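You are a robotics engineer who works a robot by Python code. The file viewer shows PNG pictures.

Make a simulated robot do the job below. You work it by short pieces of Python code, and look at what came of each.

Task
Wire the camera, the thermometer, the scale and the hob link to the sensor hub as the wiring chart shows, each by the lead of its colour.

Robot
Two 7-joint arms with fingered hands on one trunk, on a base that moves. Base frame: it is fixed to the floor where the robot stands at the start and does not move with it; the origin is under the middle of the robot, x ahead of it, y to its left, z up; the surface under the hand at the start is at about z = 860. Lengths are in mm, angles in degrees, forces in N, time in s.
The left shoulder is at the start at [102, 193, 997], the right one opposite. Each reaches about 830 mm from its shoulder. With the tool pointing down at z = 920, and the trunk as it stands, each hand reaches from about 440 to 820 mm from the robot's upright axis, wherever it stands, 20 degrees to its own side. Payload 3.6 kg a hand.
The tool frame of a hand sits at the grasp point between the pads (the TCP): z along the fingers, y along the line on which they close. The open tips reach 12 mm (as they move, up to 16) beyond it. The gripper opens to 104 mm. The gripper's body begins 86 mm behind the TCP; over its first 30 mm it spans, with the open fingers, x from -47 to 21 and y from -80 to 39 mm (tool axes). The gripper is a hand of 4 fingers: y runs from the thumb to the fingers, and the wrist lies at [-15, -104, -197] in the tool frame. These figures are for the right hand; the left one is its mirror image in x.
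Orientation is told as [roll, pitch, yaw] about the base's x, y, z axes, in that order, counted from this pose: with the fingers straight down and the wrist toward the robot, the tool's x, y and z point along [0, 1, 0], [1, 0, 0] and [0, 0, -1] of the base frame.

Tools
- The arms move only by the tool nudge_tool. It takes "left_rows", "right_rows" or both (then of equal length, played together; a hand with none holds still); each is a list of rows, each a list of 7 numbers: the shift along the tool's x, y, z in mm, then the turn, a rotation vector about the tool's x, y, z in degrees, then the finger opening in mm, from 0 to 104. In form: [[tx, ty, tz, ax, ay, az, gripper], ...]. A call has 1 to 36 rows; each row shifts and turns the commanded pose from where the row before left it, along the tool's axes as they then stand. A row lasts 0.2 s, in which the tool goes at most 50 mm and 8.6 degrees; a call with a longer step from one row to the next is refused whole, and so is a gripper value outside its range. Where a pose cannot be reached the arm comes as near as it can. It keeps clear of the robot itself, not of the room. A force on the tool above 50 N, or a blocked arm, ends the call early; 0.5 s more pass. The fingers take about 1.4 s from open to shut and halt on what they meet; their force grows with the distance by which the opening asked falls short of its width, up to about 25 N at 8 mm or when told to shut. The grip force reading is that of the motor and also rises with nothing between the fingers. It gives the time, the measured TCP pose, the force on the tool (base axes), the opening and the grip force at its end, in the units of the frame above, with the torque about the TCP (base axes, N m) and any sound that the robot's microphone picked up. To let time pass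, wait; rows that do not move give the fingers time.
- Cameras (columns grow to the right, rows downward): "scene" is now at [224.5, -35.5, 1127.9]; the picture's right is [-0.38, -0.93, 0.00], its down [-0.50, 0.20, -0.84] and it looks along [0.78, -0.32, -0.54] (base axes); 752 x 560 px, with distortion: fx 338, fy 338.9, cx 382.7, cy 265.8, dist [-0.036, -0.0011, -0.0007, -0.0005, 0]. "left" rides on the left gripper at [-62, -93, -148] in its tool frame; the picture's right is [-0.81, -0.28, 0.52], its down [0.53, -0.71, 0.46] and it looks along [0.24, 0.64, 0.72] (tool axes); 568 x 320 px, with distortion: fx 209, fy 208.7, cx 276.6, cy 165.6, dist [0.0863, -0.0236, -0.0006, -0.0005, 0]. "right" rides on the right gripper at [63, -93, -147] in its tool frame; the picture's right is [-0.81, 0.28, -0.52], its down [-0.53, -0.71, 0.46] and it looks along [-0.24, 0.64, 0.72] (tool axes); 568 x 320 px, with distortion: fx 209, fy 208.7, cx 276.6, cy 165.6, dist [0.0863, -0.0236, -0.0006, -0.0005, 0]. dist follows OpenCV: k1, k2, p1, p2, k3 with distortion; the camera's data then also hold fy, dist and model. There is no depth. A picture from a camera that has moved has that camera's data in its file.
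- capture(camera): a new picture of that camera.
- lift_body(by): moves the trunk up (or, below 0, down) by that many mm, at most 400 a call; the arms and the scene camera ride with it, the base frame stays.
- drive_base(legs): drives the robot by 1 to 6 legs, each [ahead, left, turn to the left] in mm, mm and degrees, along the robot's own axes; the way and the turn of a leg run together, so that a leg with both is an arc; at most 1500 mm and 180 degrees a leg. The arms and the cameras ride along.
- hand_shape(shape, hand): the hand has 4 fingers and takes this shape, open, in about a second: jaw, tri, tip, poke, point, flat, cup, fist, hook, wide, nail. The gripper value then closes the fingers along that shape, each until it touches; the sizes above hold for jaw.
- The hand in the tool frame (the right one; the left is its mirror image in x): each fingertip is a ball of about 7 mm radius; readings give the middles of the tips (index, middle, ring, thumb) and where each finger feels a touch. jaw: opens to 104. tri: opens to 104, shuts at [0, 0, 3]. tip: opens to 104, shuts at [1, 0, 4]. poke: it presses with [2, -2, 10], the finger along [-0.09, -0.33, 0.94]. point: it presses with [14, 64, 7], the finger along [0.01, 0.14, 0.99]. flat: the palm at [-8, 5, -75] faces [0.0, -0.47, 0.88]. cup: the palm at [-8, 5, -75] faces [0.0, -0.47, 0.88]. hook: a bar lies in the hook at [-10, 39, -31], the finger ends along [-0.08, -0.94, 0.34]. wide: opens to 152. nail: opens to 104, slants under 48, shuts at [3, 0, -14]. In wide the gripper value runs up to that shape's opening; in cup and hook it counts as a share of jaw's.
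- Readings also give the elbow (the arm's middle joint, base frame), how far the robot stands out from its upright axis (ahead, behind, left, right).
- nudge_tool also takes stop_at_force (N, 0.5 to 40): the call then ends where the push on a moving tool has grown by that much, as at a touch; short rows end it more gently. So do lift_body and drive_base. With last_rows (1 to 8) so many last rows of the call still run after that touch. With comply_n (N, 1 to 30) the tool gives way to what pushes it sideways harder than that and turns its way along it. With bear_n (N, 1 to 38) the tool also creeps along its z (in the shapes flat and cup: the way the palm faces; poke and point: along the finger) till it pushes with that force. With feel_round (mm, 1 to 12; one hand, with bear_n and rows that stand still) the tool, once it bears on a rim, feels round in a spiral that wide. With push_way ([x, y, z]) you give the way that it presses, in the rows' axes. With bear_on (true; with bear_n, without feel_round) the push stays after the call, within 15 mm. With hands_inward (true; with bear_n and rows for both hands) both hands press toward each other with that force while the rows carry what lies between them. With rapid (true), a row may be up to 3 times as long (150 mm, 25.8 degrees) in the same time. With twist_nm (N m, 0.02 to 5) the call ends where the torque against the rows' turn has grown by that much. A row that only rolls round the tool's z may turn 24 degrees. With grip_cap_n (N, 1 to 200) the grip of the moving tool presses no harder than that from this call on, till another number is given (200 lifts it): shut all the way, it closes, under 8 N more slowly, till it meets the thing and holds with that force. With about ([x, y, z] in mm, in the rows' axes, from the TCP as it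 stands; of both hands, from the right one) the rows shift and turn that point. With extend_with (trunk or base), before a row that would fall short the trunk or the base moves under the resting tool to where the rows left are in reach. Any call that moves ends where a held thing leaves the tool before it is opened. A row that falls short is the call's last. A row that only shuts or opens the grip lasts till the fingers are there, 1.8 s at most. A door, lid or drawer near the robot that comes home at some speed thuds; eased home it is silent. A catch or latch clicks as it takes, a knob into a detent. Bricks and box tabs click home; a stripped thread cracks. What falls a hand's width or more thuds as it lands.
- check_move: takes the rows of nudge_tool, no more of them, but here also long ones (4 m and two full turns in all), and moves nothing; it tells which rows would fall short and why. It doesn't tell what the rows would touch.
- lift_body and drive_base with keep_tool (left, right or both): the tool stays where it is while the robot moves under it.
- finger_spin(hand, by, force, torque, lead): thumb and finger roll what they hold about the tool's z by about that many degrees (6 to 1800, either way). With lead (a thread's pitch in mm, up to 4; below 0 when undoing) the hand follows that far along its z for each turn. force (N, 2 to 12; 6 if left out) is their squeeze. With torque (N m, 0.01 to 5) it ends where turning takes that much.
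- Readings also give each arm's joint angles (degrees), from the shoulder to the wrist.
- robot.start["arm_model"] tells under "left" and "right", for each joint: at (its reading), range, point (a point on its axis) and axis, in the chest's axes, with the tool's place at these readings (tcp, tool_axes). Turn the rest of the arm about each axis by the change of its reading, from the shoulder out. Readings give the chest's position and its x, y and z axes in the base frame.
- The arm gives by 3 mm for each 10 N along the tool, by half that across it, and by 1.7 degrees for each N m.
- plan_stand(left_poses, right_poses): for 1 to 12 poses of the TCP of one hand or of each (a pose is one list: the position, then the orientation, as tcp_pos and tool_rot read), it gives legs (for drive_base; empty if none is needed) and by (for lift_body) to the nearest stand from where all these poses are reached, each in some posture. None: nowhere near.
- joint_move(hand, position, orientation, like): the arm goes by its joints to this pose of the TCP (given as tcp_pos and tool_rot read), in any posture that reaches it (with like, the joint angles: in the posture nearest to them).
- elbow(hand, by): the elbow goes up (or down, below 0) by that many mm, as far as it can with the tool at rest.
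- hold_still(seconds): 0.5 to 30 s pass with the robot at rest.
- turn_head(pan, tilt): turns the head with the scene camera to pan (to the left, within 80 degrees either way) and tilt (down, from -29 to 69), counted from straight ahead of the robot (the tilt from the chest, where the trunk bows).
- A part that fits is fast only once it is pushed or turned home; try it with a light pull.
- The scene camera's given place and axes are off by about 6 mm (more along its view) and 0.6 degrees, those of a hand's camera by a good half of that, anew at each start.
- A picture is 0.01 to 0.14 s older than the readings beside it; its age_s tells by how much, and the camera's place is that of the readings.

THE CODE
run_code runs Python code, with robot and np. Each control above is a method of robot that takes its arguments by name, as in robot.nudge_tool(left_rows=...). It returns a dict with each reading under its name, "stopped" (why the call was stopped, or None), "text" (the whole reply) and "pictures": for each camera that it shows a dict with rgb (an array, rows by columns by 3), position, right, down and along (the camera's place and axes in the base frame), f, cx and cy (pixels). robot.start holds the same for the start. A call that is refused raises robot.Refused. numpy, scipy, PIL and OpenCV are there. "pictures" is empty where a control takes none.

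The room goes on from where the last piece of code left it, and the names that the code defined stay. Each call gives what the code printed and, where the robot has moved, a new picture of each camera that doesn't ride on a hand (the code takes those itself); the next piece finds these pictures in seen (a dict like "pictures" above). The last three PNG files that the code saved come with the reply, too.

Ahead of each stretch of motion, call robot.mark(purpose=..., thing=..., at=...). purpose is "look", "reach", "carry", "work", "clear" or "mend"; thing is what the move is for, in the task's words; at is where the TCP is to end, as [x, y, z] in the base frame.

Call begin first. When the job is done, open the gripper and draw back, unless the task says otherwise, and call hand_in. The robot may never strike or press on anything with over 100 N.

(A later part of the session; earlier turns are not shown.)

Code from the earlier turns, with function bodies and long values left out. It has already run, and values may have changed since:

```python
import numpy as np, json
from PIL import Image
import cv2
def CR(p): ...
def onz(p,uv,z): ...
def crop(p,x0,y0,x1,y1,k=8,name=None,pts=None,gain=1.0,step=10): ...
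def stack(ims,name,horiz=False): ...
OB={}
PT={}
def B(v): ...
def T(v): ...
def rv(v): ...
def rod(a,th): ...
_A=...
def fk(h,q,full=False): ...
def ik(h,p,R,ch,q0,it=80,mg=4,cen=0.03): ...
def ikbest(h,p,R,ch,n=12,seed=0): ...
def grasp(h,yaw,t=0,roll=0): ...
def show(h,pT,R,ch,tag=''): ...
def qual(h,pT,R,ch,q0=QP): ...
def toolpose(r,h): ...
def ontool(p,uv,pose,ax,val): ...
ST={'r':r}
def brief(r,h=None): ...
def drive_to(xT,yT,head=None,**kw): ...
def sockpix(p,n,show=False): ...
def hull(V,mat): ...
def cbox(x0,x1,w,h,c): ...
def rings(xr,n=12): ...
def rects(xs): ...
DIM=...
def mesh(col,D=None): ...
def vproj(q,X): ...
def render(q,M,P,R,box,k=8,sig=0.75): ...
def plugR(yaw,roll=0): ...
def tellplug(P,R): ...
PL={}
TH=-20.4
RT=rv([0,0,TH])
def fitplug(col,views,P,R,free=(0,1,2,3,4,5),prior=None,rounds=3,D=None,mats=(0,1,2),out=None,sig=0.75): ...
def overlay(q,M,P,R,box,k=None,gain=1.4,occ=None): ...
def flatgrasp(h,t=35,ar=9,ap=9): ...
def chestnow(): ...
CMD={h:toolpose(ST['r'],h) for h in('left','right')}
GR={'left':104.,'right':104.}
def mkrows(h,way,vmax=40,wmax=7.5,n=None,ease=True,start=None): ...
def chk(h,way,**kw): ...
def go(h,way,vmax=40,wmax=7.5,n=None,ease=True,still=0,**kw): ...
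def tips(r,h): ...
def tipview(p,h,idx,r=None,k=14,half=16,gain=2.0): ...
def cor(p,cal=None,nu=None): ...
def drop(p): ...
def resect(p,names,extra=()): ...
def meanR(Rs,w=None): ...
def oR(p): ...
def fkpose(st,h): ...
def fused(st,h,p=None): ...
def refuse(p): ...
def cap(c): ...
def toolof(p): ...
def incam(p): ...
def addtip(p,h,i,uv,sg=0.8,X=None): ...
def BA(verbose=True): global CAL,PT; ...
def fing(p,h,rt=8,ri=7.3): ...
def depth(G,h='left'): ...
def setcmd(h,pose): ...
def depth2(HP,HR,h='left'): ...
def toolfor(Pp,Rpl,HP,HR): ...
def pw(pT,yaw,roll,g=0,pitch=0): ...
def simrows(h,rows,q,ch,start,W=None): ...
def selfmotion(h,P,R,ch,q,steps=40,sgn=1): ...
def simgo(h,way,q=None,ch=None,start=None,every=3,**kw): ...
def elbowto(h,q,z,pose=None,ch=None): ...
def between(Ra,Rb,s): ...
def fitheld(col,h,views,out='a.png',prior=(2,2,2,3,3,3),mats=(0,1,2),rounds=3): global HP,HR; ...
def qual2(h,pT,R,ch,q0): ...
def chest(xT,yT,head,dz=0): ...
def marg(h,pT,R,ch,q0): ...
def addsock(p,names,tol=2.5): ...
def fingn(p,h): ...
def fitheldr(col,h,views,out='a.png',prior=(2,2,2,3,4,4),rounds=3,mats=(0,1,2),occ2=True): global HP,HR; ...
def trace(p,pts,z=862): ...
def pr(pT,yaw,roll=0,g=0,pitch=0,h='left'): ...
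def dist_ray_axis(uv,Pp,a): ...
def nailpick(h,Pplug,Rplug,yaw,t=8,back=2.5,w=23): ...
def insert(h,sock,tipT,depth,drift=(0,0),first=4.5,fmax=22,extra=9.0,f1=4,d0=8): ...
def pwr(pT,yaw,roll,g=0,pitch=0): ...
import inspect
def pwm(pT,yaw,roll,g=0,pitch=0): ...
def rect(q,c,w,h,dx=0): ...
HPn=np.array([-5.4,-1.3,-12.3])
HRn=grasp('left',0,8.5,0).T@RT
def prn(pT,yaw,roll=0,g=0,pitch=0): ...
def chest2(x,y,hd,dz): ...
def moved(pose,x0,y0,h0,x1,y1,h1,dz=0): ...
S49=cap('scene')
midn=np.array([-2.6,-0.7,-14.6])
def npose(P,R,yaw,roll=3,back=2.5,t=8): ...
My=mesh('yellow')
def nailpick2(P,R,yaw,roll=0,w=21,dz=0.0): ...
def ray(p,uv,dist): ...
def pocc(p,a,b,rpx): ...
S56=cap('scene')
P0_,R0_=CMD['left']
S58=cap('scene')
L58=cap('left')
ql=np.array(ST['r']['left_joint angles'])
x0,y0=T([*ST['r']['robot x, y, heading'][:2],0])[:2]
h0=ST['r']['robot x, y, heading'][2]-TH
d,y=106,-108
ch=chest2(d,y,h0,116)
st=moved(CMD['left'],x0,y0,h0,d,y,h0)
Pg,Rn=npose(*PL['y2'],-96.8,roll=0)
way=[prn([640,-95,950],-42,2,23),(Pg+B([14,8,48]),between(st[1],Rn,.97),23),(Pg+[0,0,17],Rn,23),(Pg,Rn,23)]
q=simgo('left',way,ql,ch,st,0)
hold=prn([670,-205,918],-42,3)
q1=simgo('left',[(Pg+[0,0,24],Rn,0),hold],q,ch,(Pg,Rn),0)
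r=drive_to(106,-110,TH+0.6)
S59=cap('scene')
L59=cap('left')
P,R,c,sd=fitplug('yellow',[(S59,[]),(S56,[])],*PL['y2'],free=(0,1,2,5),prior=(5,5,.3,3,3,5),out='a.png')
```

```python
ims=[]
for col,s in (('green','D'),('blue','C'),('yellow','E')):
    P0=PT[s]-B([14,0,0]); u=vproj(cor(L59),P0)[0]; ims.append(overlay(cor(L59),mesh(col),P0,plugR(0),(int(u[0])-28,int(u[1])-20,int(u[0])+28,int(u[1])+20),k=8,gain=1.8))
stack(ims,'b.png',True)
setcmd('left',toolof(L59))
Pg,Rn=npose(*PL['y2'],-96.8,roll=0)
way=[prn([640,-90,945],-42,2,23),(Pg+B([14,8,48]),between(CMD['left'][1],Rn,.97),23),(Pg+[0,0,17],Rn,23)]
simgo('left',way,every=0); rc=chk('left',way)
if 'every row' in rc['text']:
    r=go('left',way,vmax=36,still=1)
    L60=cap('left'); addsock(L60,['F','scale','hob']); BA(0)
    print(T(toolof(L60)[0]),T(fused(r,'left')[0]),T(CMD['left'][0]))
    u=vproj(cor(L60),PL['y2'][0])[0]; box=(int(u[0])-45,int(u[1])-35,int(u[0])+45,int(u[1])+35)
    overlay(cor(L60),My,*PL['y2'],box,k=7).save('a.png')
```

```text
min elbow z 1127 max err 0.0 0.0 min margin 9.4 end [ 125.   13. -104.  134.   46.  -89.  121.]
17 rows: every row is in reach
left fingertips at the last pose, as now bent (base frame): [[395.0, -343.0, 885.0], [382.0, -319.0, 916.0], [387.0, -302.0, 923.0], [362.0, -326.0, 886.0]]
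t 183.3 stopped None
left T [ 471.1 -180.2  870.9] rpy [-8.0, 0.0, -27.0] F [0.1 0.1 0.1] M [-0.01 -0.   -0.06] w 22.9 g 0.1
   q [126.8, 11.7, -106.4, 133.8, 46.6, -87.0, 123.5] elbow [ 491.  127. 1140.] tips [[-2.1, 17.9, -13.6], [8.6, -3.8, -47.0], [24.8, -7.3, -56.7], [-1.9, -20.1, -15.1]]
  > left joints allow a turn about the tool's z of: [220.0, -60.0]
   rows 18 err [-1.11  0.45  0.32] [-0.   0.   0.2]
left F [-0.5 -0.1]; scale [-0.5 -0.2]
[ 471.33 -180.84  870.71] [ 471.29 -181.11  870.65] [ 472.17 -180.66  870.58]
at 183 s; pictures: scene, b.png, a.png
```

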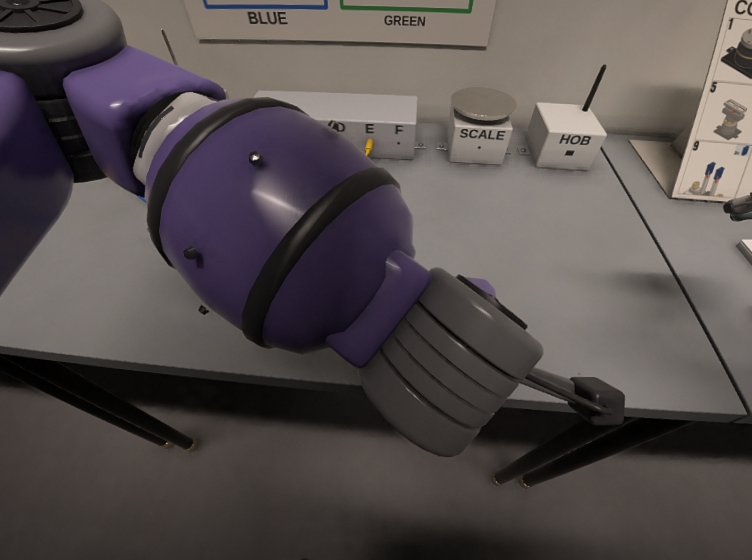

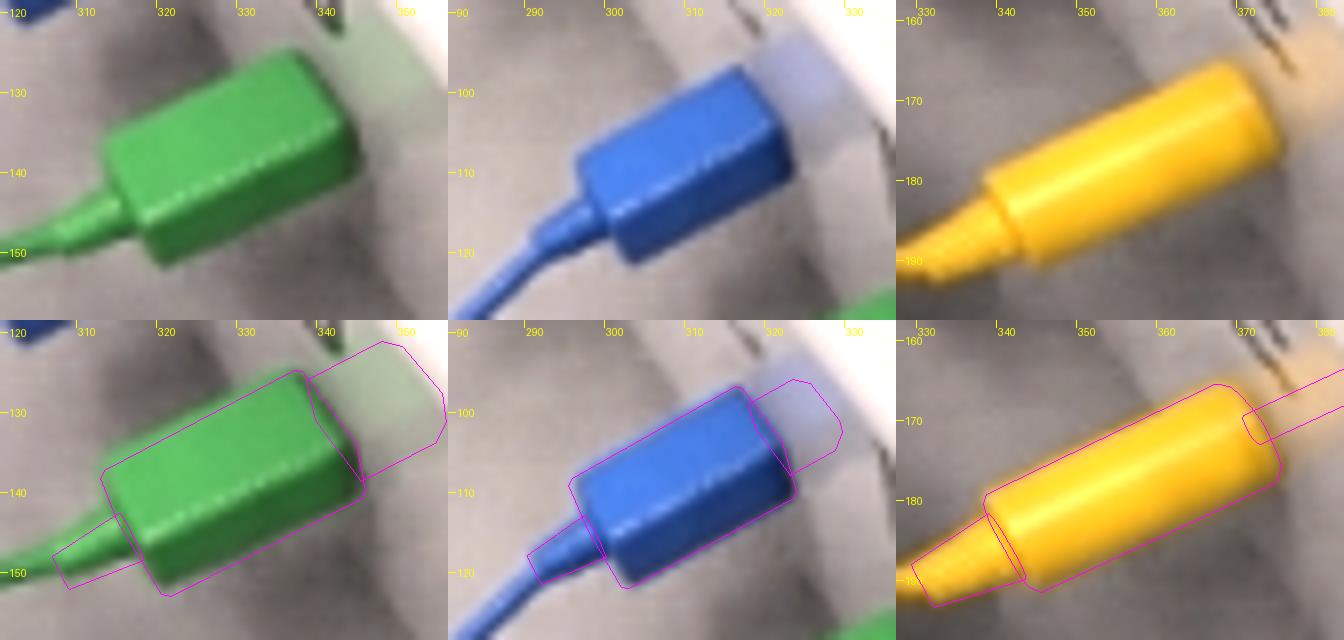

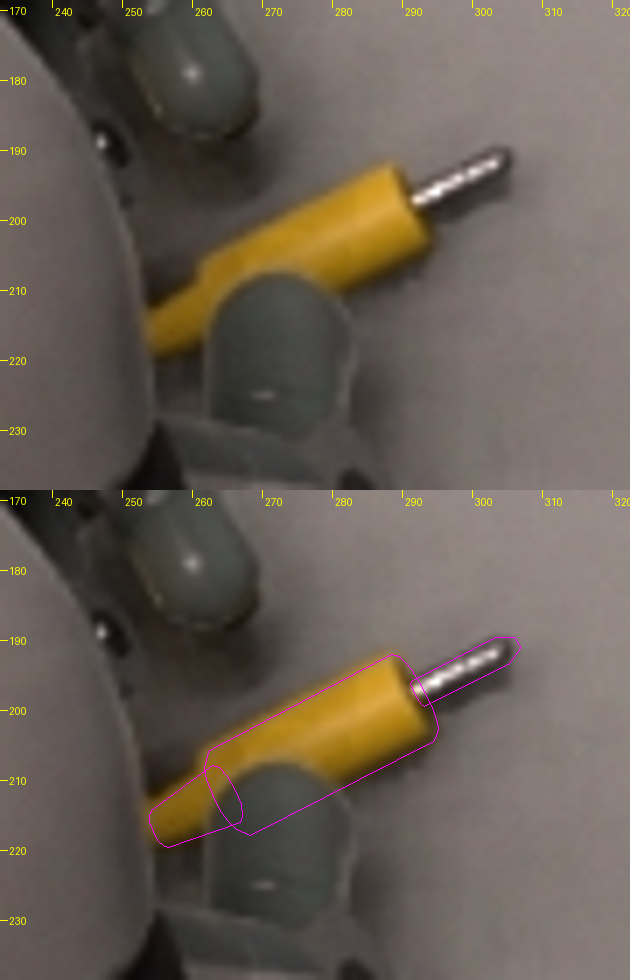

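```python
setcmd('left',toolof(L60))
r=nailpick2(*PL['y2'],-96.8,roll=0,w=23)
L61=cap('left'); addsock(L61,['F','scale']); BA(0)
if r is not None:
    setcmd('left',toolof(L61)); HP,HR=HPn.copy(),HRn.copy()
    P,R=fitheldr('yellow','left',[L61])
```

```text
t 184.5 stopped None
left T [ 472.  -182.1  852.5] rpy [-8.1, -0.2, -27.5] F [-0.7  0.9  0.2] M [-0.02 -0.01  0.  ] w 22.9 g 0.0
   q [124.7, 11.6, -108.7, 132.9, 43.2, -86.2, 123.4] elbow [ 491.  126. 1127.] tips [[-2.1, 17.9, -13.6], [8.6, -3.8, -47.0], [24.8, -7.3, -56.7], [-1.9, -20.1, -15.1]]
  > left_touch: [-, -, -, [1.7, -20.5, -7.1]]
  > left joints allow a turn about the tool's z of: [250.0, -60.0]
   rows 4 err [-0.19 -1.45 -1.08] [-0.12 -0.19 -0.3 ]
bear 868.0 [-0.6, 0.8, 1.6] [[-1.0, 18.7, -6.5], None, None, [2.2, -21.6, -8.0]]
t 186.4 stopped None
left T [ 471.9 -181.8  853.4] rpy [-8.1, -0.2, -27.5] F [ 0.6 -0.8  3. ] M [-0.03 -0.04 -0.01] w 9.9 g 2.4
   q [124.6, 11.5, -108.6, 132.7, 43.1, -86.3, 123.4] elbow [ 494.  123. 1125.] tips [[-2.4, 9.2, -14.2], [8.6, -3.8, -47.0], [24.8, -7.3, -56.7], [-2.2, -14.1, -14.8]]
  > left_mean force: [-0.14, 0.0, 2.63]
  > left_touch: [[-3.6, 7.2, -10.2], -, -, [-1.0, -7.1, -11.0]]
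  > right_mean force: [-0.02, 0.36, 0.26]
  > left joints allow a turn about the tool's z of: [260.0, -60.0]
left F [-0.2  1.3]; scale [-0.1  1.4]
T [ 471.7 -184.7  864.2] roll 0.4 pitch(down) -5.3 yaw -102.9 338.1 [0.34 0.45 0.67 1.19 0.86]
tip [ 465.45 -211.9   866.75] in hand [ -4.5   -0.62 -10.99] [-0.99 -0.1   0.05] tip in hand [-32.32  -3.46  -9.65]
at 186 s; pictures: scene, a.png
```

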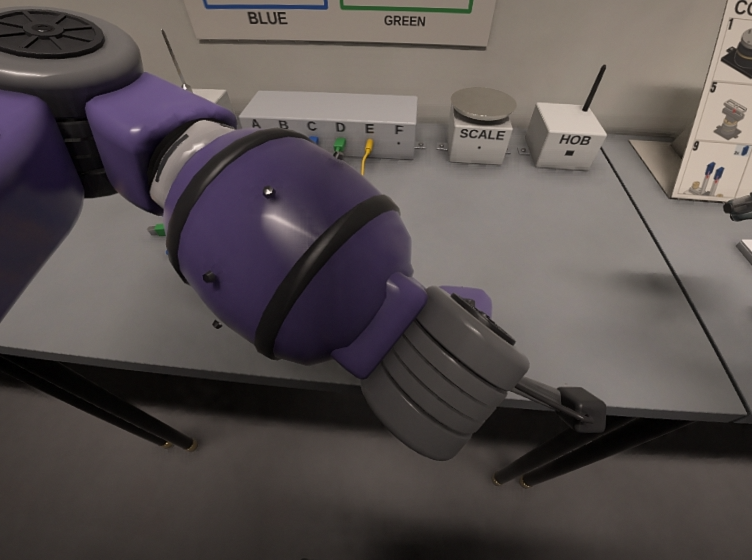

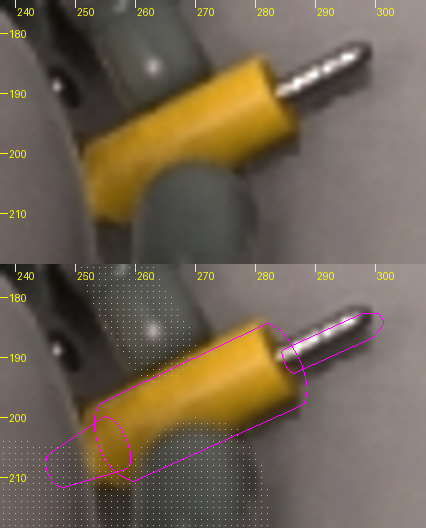

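```python
r=robot.nudge_tool(left_rows=[[0,0,0,0,0,0,0]]*2,grip_cap_n=8); brief(r,'left')
L62=cap('left'); addsock(L62,['F','scale']); BA(0); setcmd('left',toolof(L62)); HP,HR=HPn.copy(),HRn.copy()
P,R=fitheldr('yellow','left',[L62])
```

```text
t 187.3 stopped None
left T [ 470.9 -181.6  851.5] rpy [-8.1, -0.2, -27.5] F [-0.3 -0.3  2.2] M [-0.01 -0.04  0.02] w 7.9 g 7.6
   q [124.5, 11.5, -108.8, 132.7, 43.0, -86.3, 123.4] elbow [ 494.  123. 1125.] tips [[-4.0, 8.6, -13.8], [8.5, -2.8, -53.8], [25.4, -7.1, -62.2], [-2.4, -12.1, -15.9]]
  > left_mean force: [0.33, 0.09, 2.07]
  > left_touch: [[-4.5, 6.1, -13.3], -, -, [-3.2, -7.1, -15.0]]
  > right_mean force: [-0.12, 0.11, 0.11]
  > left joints allow a turn about the tool's z of: [260.0, -60.0]
left F [0.  0.5]; scale [0.1 0.4]
T [ 472.1 -184.2  863.1] roll 0.2 pitch(down) -2.3 yaw -102.3 294.0 [0.3  0.48 0.71 1.21 0.86]
tip [ 466.17 -211.52  864.27] in hand [ -4.23   0.4  -10.74] [-0.99 -0.09  0.1 ] tip in hand [-31.98  -2.14  -7.98]
at 187 s; pictures: scene, a.png
```

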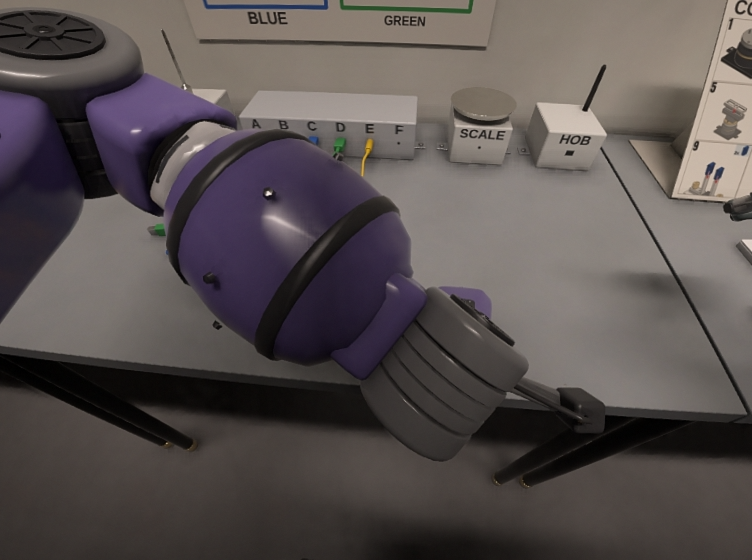

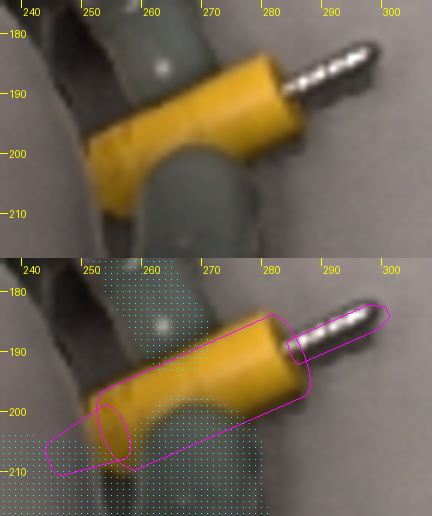

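```python
HP=np.array([-4.6,-1.5,-11.9]); HR=HRn.copy()
P0_,R0_=CMD['left']; S_=T(PT['scale'])
hold=pr([672,-207,915],-42,3)
robot.mark(purpose='carry',thing='yellow lead to the scale',at=pr([S_[0]-14,S_[1],S_[2]],0,4)[0].tolist())
lift=(P0_+[0,0,24],R0_,0)
simgo('left',[lift,hold],every=0,vmax=26)
rc=chk('left',[lift,hold],vmax=26)
if 'every row' in rc['text']:
    rows=[[*(R0_.T@[0,0,8.]),0,0,0,0]]*3
    rows2,end,g=mkrows('left',[hold],26,7,start=lift[:2])
    r=robot.nudge_tool(left_rows=rows+rows2,grip_cap_n=20); CMD['left']=end; brief(r,'left')
    if not r['stopped'] and r['left_width']>3:
        r=drive_to(168,-302,TH+0.6,keep_tool='left'); brief(r)
    L63=cap('left'); S63=cap('scene')
    Image.fromarray(L63['rgb']).resize((1136,640),Image.BICUBIC).save('b.png')
```

```text
min elbow z 1134 max err 0.0 0.0 min margin 10.0 end [125.  -5. -98.  75.  64. -98. 130.]
12 rows: every row is in reach
left fingertips at the last pose, as now bent (base frame): [[567.0, -423.0, 915.0], [549.0, -411.0, 954.0], [538.0, -397.0, 959.0], [548.0, -431.0, 918.0]]
t 190.4 stopped None
left T [ 670.4 -203.   900. ] rpy [-8.1, 3.1, 27.8] F [ 0.7 -0.1 -0.7] M [ 0.01 -0.02  0.01] w 5.2 g 20.2
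   q [122.6, -5.2, -95.6, 74.3, 61.2, -99.8, 128.6] elbow [ 493.   32. 1123.] tips [[-4.0, 8.6, -13.8], [8.7, -1.8, -59.7], [24.2, -4.5, -66.1], [-2.3, -10.8, -15.4]]
  > left_touch: [[-2.7, 5.3, -12.6], -, -, [-2.0, -6.7, -14.5]]
  > left joints allow a turn about the tool's z of: [100.0, -40.0]
base T [ 165.2 -296.8    0. ] -19.6 stopped None
t 195.1 stopped None
left T [ 670.3 -199.9  900.3] rpy [-8.3, 3.0, 27.6] F [ 0.9  0.3 -0.8] M [-0.01  0.01  0.01] w 5.2 g 19.9
   q [123.8, 32.6, -95.8, 118.6, 59.4, -103.3, 134.1] elbow [ 523.   44. 1125.] tips [[-4.0, 8.6, -13.8], [8.7, -1.8, -59.7], [24.2, -4.5, -66.1], [-2.3, -10.8, -15.4]]
right T [ 628.  -614.1 1018.2] rpy [38.3, 31.2, -86.3] F [ 0.2  0.1 -0.3] M [ 0.02 -0.02  0.01] w 20.0 g 0.1
   q [87.4, 95.4, -40.2, 128.7, 84.5, -73.5, 125.4] elbow [ 254. -801. 1142.] tips [[0.6, 17.6, 4.0], [-8.5, -4.0, -46.7], [-24.7, -6.6, -56.7], [0.0, -18.3, 3.2]]
  > left_touch: [[-3.3, 5.6, -13.2], -, -, [-2.3, -6.8, -14.1]]
at 195 s; pictures: scene, b.png
```

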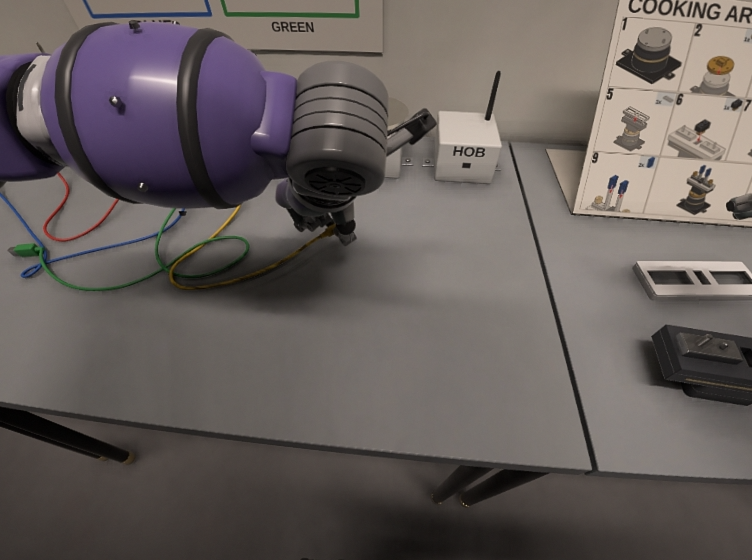

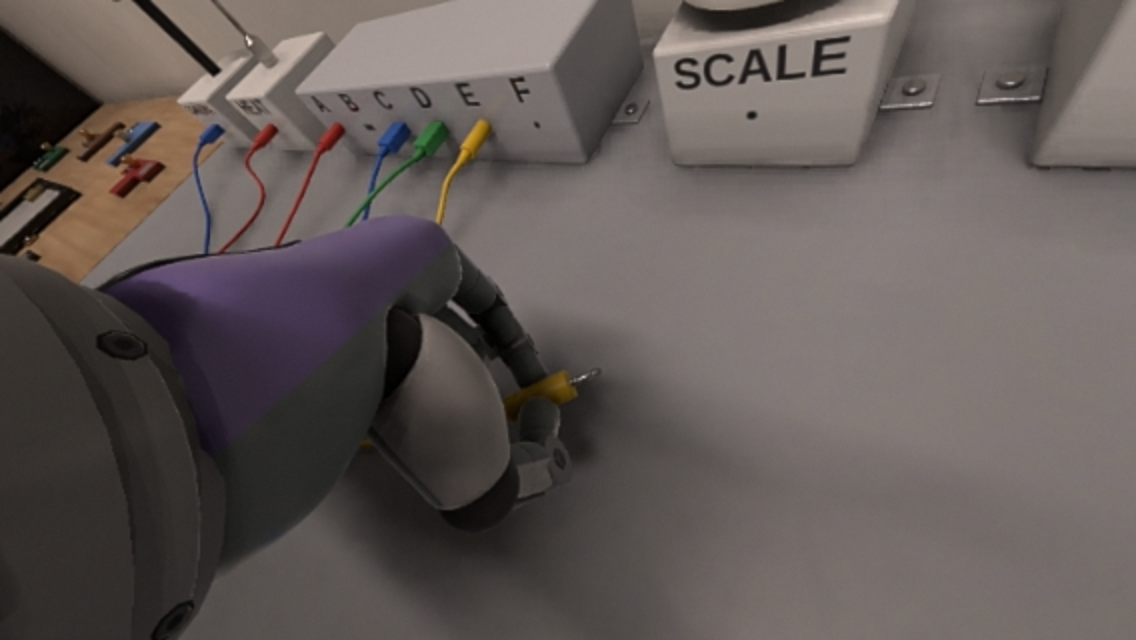

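```python
addsock(L63,['F','scale','B']); addsock(S63,['hob']); BA(0)
print(T(toolof(L63)[0]),T(fused(ST['r'],'left')[0]))
P,R=fitheldr('yellow','left',[L63],prior=(2,.7,.7,3,3,3))
setcmd('left',toolof(L63)); S_=T(PT['scale'])
HP0,HR0=HP.copy(),HR.copy(); HR=HRn.copy()
way=[pr([745,-220,905],-12,3),pr([S_[0]-28-30,S_[1],S_[2]+0.5],0,3)]
simgo('left',way,every=0,vmax=24); rc=chk('left',way,vmax=24)
if 'every row' in rc['text']:
    r=go('left',way,vmax=24,wmax=6.5,still=1,grip_cap_n=25)
    L64=cap('left'); S64=cap('scene')
    Image.fromarray(L64['rgb']).resize((1136,640),Image.BICUBIC).save('b.png')
```

```text
left F [-1.4  0.4]; scale [-1.1  0.2]; B [-2.1  0.6]
scene hob [-0.2 -0.1]
[ 669.81 -198.11  900.18] [ 670.19 -199.12  900.1 ]
T [ 670.5 -198.9  912.7] roll -2.1 pitch(down) -12.1 yaw -50.8 236.0 [0.3  0.35 0.5  0.93 0.92]
tip [ 687.83 -220.17  918.62] in hand [ -2.89  -0.78 -12.24] [-0.98 -0.16 -0.06] tip in hand [-30.46  -5.36 -13.95]
  min elbow z 1105 max err 0.0 0.0 min margin 4.5 end [ 120.    5.  -94.   59.   64. -108.  143.]
8 rows: every row is in reach
left fingertips at the last pose, as now bent (base frame): [[674.0, -479.0, 898.0], [652.0, -480.0, 941.0], [636.0, -476.0, 946.0], [665.0, -497.0, 901.0]]
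t 197.4 stopped None
left T [ 796.4 -224.7  883.9] rpy [-8.4, 2.9, 69.6] F [-0.8  0.5 -0.4] M [-0.05 -0.03  0.01] w 5.6 g 24.4
   q [123.2, 4.0, -100.1, 58.8, 70.1, -105.4, 144.7] elbow [ 559. -111. 1119.] tips [[-4.0, 7.6, -12.8], [8.7, -1.8, -59.7], [24.2, -4.5, -66.1], [-1.9, -11.2, -15.9]]
  > left_touch: [[-3.5, 3.3, -13.0], -, -, [-2.7, -6.8, -14.2]]
  > left joints allow a turn about the tool's z of: [130.0, -30.0]
   rows 10 err [-0.7  -1.32 -0.11] [ 0.1   0.1  -0.01]
at 197 s; pictures: scene, a.png, b.png
```

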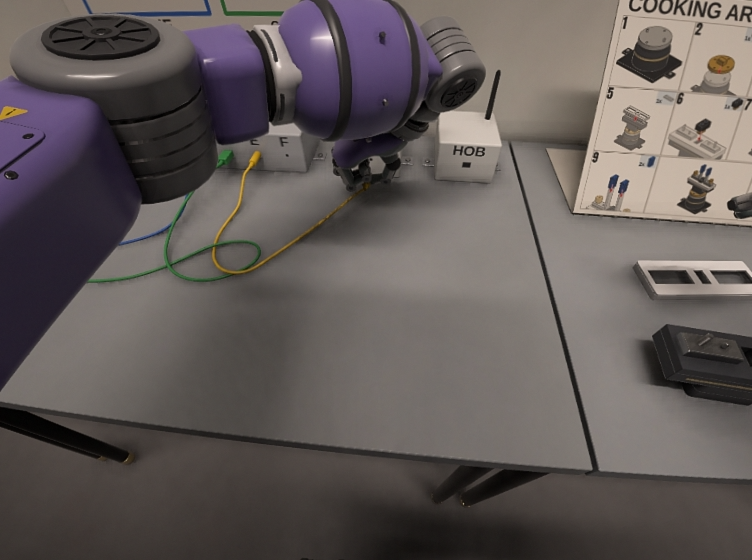

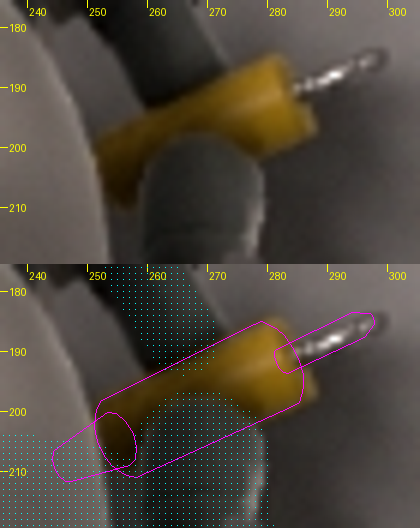

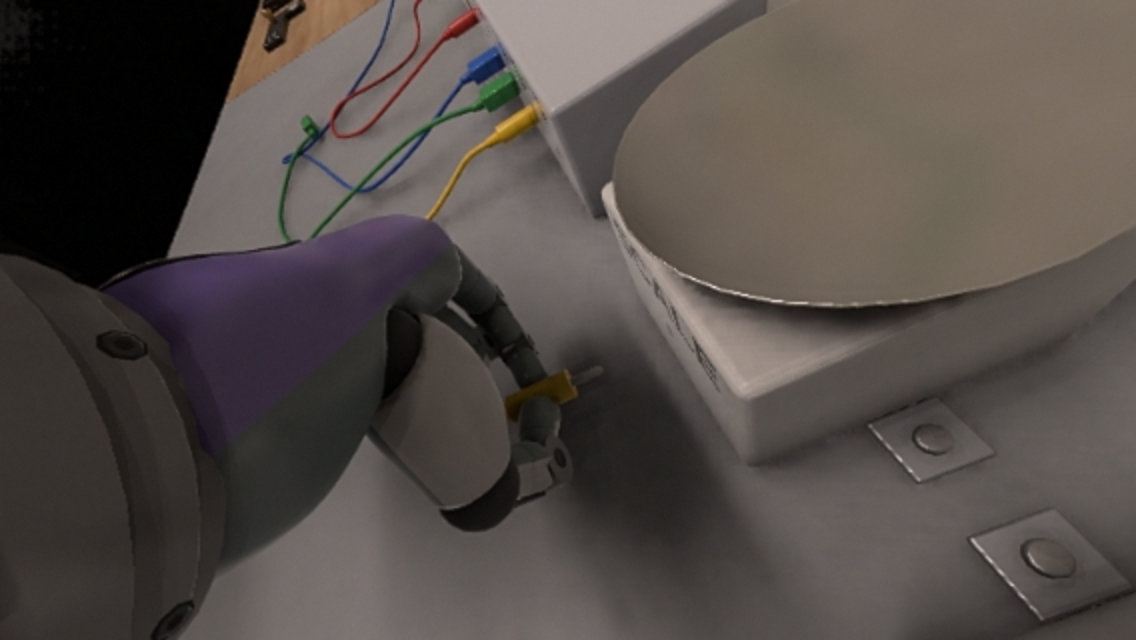

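```python
addsock(S64,['F','hob']); BA(0)
print(T(toolof(L64)[0]),T(fused(ST['r'],'left')[0]),T(CMD['left'][0]))
pp=np.array([(615,165),(640,230),(680,272),(750,298),(830,306),(920,300),(1000,285),(1100,252),(640,100),(700,45),(780,8)])/2-.25
q=cor(L64)
for z in (944,950,956):
    W=np.array([T(onz(q,p_,z)) if np.ndim(onz(q,p_,z))==1 else T(onz(q,p_,z)[0]) for p_ in pp]); A_=np.c_[2*W[:,:2],np.ones(len(W))]; c=np.linalg.lstsq(A_,(W[:,:2]**2).sum(1),rcond=None)[0]; print(z,c[:2],np.sqrt(c[2]+c[0]**2+c[1]**2))
P0=PT['E']-B([14,0,0]); u=vproj(q,P0)[0]
stack([crop(L64,310,130,370,200,8,gain=2.0,pts=vproj(q,PT['scale'])),crop(S64,335,145,410,205,9,gain=2.2,pts=vproj(cor(S64),PT['scale']))],'b.png',True)
overlay(q,My,P0,plugR(0),(int(u[0])-28,int(u[1])-20,int(u[0])+28,int(u[1])+20),k=8,gain=1.8).save('c.png')
HP=np.array([-4.8,-1.8,-11.8]); HR=HRn.copy()
P,R=fitheldr('yellow','left',[L64],prior=(2,.6,.6,3,2,2))
```

```text
scene F [-0.2 -0.1]; hob [-0.2 -0.1]
[ 795.88 -224.39  883.93] [ 795.78 -224.92  884.06] [ 797.08 -223.38  884.01]
Traceback (most recent call last):
  File "code123", line 6, in <module>
    W=np.array([T(onz(q,p_,z)) if np.ndim(onz(q,p_,z))==1 else T(onz(q,p_,z)[0]) for p_ in pp]); A_=np.c_[2*W[:,:2],np.ones(len(W))]; c=np.linalg.lstsq(A_,(W[:,:2]**2).sum(1),rcond=None)[0]; print(z,c[:2],np.sqrt(c[2]+c[0]**2+c[1]**2))
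                                          ~~~^^^^^^^^
  File "code3", line 15, in onz
    o,d=ray(p,uv); return o+d*(z-o[2])/d[2]
        ~~~^^^^^^
TypeError: ray() missing 1 required positional argument: 'dist'
at 197 s; pictures: none, as the robot has not moved
```

```python
def ray(p,uv):
    x=cv2.undistortPoints(np.array([[uv]],float),np.array([[p['f'],0,p['cx']],[0,p['fy'],p['cy']],[0,0,1]]),np.array(p['dist']))[0,0]
    d=CR(p)@np.r_[x,1]; return np.array(p['position']),d/np.linalg.norm(d)
def rayat(p,uv,dist):
    q=cor(p); o,d=ray(q,uv); return o+d*dist/(d@q['along'])
def pocc(p,a,b,rpx): return (rayat(p,a,400),rayat(p,b,400),(rpx-1)*400/p['f'])
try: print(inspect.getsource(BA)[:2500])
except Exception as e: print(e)
q=cor(L64)
for z in (944,950,956):
    W=np.array([T(onz(q,p_,z)) for p_ in pp]); A_=np.c_[2*W[:,:2],np.ones(len(W))]; c=np.linalg.lstsq(A_,(W[:,:2]**2).sum(1),rcond=None)[0]; print(z,c[:2],np.sqrt(c[2]+c[0]**2+c[1]**2))
P0=PT['E']-B([14,0,0]); u=vproj(q,P0)[0]
stack([crop(L64,310,130,370,200,8,gain=2.0,pts=vproj(q,PT['scale'])),crop(S64,335,145,410,205,9,gain=2.2,pts=vproj(cor(S64),PT['scale']))],'b.png',True)
overlay(q,My,P0,plugR(0),(int(u[0])-28,int(u[1])-20,int(u[0])+28,int(u[1])+20),k=8,gain=1.8).save('c.png')
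HP=np.array([-4.8,-1.8,-11.8]); HR=HRn.copy()
P,R=fitheldr('yellow','left',[L64],prior=(2,.6,.6,3,2,2))
```

```text
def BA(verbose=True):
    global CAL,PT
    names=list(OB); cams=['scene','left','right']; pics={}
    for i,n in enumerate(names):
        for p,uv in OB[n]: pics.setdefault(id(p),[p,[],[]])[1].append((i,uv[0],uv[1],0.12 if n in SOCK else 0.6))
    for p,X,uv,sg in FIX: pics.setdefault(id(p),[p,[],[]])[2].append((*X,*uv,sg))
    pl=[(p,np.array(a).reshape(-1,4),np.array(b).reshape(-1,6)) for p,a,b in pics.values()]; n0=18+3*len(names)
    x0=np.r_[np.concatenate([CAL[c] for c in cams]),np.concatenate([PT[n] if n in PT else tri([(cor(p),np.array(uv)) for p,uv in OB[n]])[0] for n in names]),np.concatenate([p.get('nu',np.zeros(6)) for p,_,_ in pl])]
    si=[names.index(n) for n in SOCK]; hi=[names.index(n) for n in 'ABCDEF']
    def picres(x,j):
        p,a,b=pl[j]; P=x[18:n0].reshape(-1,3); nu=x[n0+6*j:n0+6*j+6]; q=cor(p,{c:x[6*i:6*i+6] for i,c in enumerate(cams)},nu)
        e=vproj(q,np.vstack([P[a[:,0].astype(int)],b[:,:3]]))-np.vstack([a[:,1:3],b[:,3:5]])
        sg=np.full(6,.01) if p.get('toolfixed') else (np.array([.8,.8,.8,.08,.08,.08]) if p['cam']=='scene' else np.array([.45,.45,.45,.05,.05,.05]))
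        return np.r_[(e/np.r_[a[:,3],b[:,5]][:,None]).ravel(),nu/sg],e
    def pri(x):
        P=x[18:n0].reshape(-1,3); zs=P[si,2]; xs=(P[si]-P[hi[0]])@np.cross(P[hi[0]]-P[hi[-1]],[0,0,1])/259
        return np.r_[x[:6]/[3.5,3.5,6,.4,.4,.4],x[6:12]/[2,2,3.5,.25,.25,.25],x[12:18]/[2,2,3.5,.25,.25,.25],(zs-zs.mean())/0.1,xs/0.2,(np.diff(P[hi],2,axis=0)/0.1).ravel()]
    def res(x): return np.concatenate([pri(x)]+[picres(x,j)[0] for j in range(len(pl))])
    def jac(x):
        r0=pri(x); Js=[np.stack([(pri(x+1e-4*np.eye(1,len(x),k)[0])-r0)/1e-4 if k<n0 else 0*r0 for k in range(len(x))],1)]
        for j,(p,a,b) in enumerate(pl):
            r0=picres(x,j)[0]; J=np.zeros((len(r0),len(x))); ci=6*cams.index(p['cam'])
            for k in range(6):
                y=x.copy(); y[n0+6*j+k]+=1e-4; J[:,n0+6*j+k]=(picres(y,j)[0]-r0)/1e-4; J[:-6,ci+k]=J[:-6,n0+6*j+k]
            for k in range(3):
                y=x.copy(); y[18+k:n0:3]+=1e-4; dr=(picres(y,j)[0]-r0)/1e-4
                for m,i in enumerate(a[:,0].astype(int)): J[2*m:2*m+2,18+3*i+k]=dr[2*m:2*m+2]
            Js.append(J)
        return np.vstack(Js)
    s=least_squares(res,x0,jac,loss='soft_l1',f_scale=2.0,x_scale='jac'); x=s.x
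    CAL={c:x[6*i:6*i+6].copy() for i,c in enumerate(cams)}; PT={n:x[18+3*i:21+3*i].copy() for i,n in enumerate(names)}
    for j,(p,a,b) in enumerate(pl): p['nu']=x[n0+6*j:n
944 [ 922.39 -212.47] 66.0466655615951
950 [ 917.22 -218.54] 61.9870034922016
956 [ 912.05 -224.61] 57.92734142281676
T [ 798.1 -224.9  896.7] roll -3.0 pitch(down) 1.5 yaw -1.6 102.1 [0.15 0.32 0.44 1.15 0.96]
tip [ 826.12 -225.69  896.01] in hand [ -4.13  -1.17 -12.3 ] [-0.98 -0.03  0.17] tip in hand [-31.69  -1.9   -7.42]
at 197 s; pictures: b.png, c.png, a.png
```

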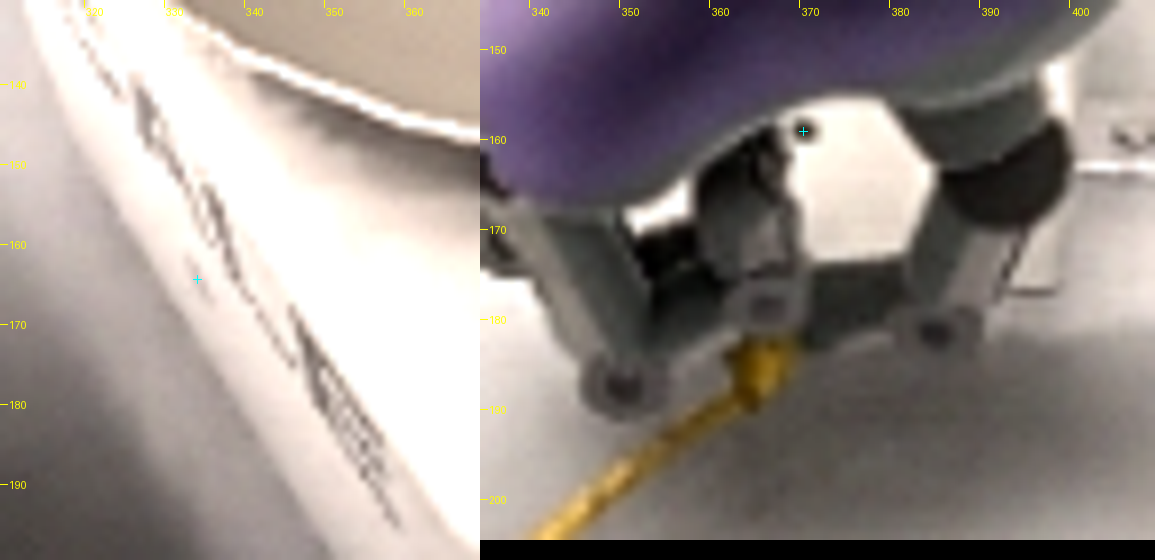

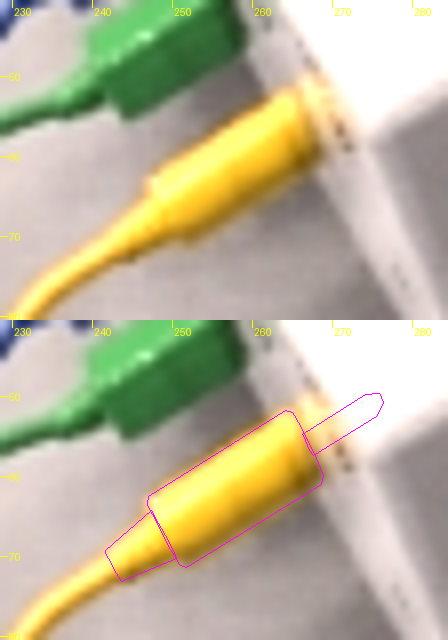

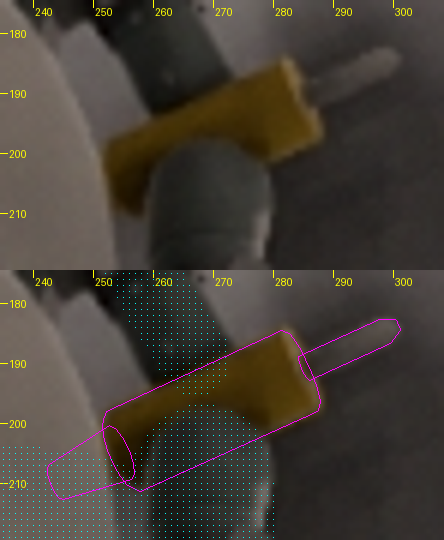

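```python
OB['scale']=[o for o in OB['scale'] if o[0] is not L64]+[(L64,np.array([334.3,164.3]))]; BA(0)
occS=[pocc(S64,(363,163),(365.5,177),5.2),pocc(S64,(373,178),(385,178),4.4),pocc(S64,(353,180),(360,178),5),pocc(S64,(358,193),(345,202),3)]
Pt,Rt=toolof(L64)
occL=fingn(L64,'left')[1:3]+[(a,b,4) for a,b,_ in fingn(L64,'left')[:1]]+[(Pt+Rt@[0,-46,-55],Pt+Rt@[0,-55,-85],20)]
HP=np.array([-4.2,-1.7,-12.0]); HR=HRn.copy()
P,R,c,sd=fitplug('yellow',[(L64,occL),(S64,occS)],Pt+Rt@HP,Rt@HR,free=(0,1,2,4,5),prior=(2,1,1,3,1.5,1.5),out='a.png')
print(tellplug(P,R),c,sd,'tip',T(P+R@[28,0,0]),'in hand',Rt.T@(P-Pt),Rt.T@R[:,0],T(PT['scale']))
print('by analogy',T(Pt+Rt@[-31.8,-2.15,-7.85]))
```

```text
T [ 798.  -224.7  896.6] roll -3.0 pitch(down) 1.4 yaw -1.6 117.5 [0.13 0.22 0.31 0.82 0.65] tip [ 825.96 -225.55  895.88] in hand [ -4.06  -1.   -12.15] [-0.98 -0.03  0.17] [ 856.15 -223.5   896.05]
by analogy [ 826.06 -225.92  896.46]
at 197 s; pictures: a.png
```

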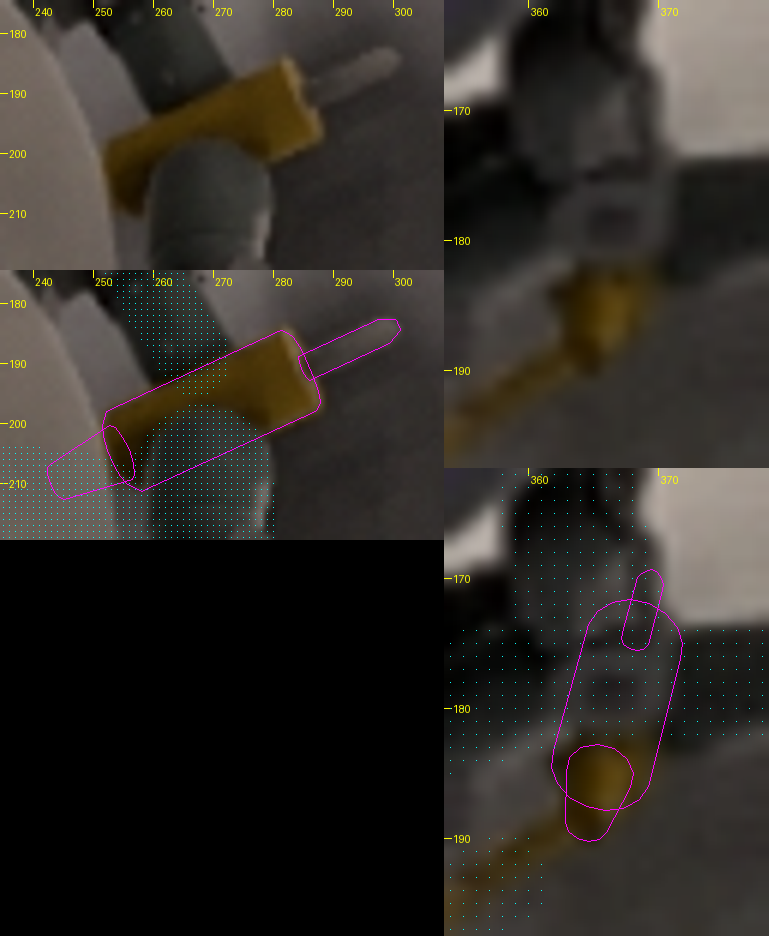

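```python
S_=T(PT['scale']); setcmd('left',(Pt,Rt))
Rp_=RT@rv([0,0,-1.3])@rv([0,0.9,0])@rv([-3,0,0]); tip=B([826.0,-225.7,896.1]); HP,HR=Rt.T@(tip-Rp_@[28,0,0]-Pt),Rt.T@Rp_
w=pr([S_[0]-28-4,S_[1],S_[2]],0,3)
robot.mark(purpose='work',thing='yellow lead into the scale',at=(w[0]+B([19,0,0])).tolist())
r=go('left',[w],vmax=9,ease=False,stop_at_force=6)
if not r['stopped']: r=insert('left','scale',S_-[4,0,0],14,drift=(-2.6,-0.8),f1=5)
L65=cap('left'); S65=cap('scene')
print(T(toolof(L65)[0]))
stack([crop(L65,220,130,330,250,6,gain=2.0),crop(S65,335,135,410,200,10,gain=2.0,pts=vproj(cor(S65),PT['scale']))],'a.png',True)
```

```text
t 198.9 stopped None
left T [ 822.4 -222.9  882.1] rpy [-9.3, 2.9, 70.6] F [-0.1 -0.1 -0.5] M [ 0.01 -0.02 -0.03] w 5.6 g 25.4
   q [122.1, -1.0, -100.5, 45.8, 68.1, -102.3, 138.6] elbow [ 556. -135. 1112.] tips [[-4.0, 7.6, -12.8], [8.7, -1.8, -59.7], [24.2, -4.5, -66.1], [-1.9, -11.2, -15.9]]
  > left_touch: [[-2.6, 4.8, -13.1], -, -, [-3.2, -7.3, -14.5]]
  > left joints allow a turn about the tool's z of: [120.0, -10.0]
   rows 3 err [ 0.3  -0.05 -1.3 ] [ 0.06  0.07 -0.23]
t 200.2 stopped None
left T [ 830.4 -223.   883.1] rpy [-9.3, 2.9, 70.6] F [-3.3  0.8 -0.4] M [-0.05 -0.05 -0.01] w 5.6 g 24.7
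   q [121.8, -3.0, -100.5, 41.0, 67.7, -101.3, 136.0] elbow [ 557. -141. 1111.] tips [[-4.0, 7.6, -12.8], [8.7, -1.8, -59.7], [24.2, -4.5, -66.1], [-2.1, -10.9, -16.4]]
  > left_touch: [[-3.2, 5.6, -12.6], -, -, [-3.3, -6.4, -14.3]]
  > left joints allow a turn about the tool's z of: [120.0, -10.0]
   rows 5 err [-0.16 -0.15 -0.3 ] [ 0.06  0.07 -0.23]
t 202.6 stopped None
left T [ 846.  -223.8  884. ] rpy [-9.4, 2.8, 71.0] F [-20.    4.3   0.2] M [-0.05 -0.27  0.08] w 5.5 g 25.4
   q [120.3, -11.2, -100.9, 22.5, 66.4, -97.6, 126.9] elbow [ 546. -193. 1103.] tips [[-3.2, 9.5, -12.6], [8.7, -1.8, -59.7], [24.2, -4.5, -66.1], [0.9, -10.4, -16.5]]
  > left_touch: [[-2.7, 4.9, -12.6], -, -, [1.6, -5.9, -15.6]]
  > left joints allow a turn about the tool's z of: [120.0, 0.0]
  > heard: snap
   rows 10 err [-3.13  1.72  1.4 ] [ 0.16 -0.03  0.18]
[ 846.44 -223.33  884.22]
at 203 s; pictures: scene, a.png
```

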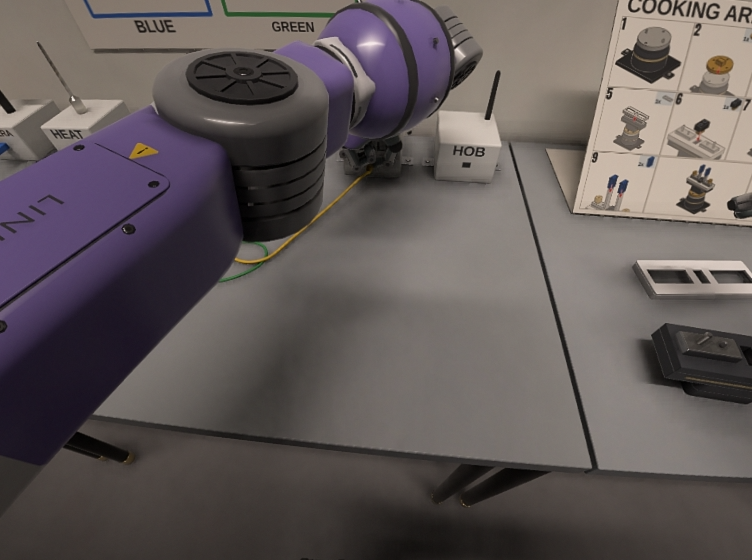

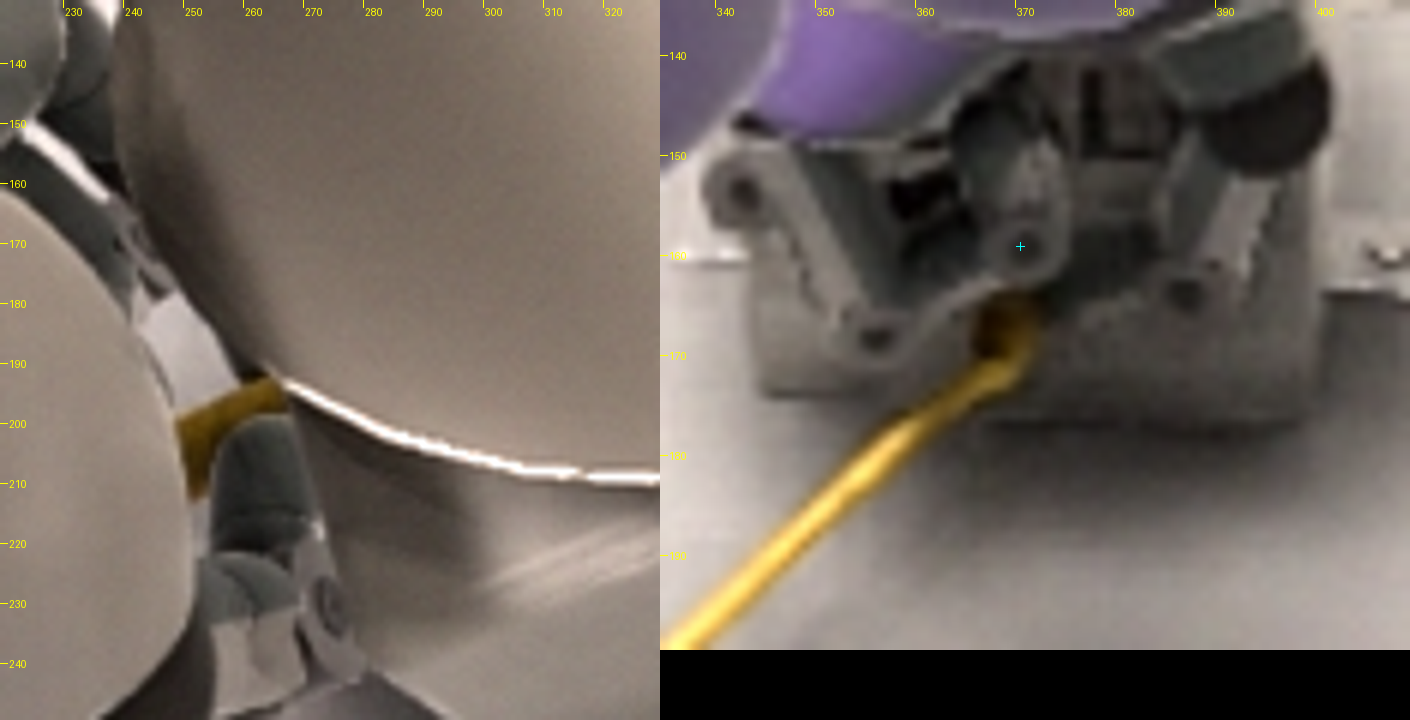

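```python
P0_,R0_=CMD['left']
robot.mark(purpose='work',thing='yellow lead in the scale: light test pull',at=(P0_+B([-10,1.5,0.4])).tolist())
r=go('left',[(P0_+B([-10,1.5,0.4]),R0_,0)],vmax=3.5,ease=False,still=2)
print(T(fused(r,'left')[0]+R0_@midn))
```

```text
t 203.7 stopped None
left T [ 843.5 -222.3  883. ] rpy [-9.7, 2.7, 70.6] F [ 7.7 -1.3  0.8] M [ 0.03  0.07 -0.02] w 4.7 g 25.0
   q [121.1, -6.4, -100.2, 33.0, 66.4, -99.5, 131.8] elbow [ 550. -161. 1107.] tips [[-4.0, 9.1, -14.0], [8.7, -1.8, -59.7], [24.2, -4.5, -66.1], [-1.8, -10.0, -16.5]]
  > left_mean force: [5.43, -3.15, 1.16]
  > left_touch: [[-3.2, 4.7, -12.9], -, -, [-1.9, -6.3, -14.2]]
  > right_mean force: [0.34, 0.08, 0.36]
  > left joints allow a turn about the tool's z of: [120.0, 0.0]
   rows 5 err [4.42 1.65 0.  ] [ 0.27 -0.33 -0.21]
[ 843.05 -222.96  897.04]
at 204 s; pictures: scene
```

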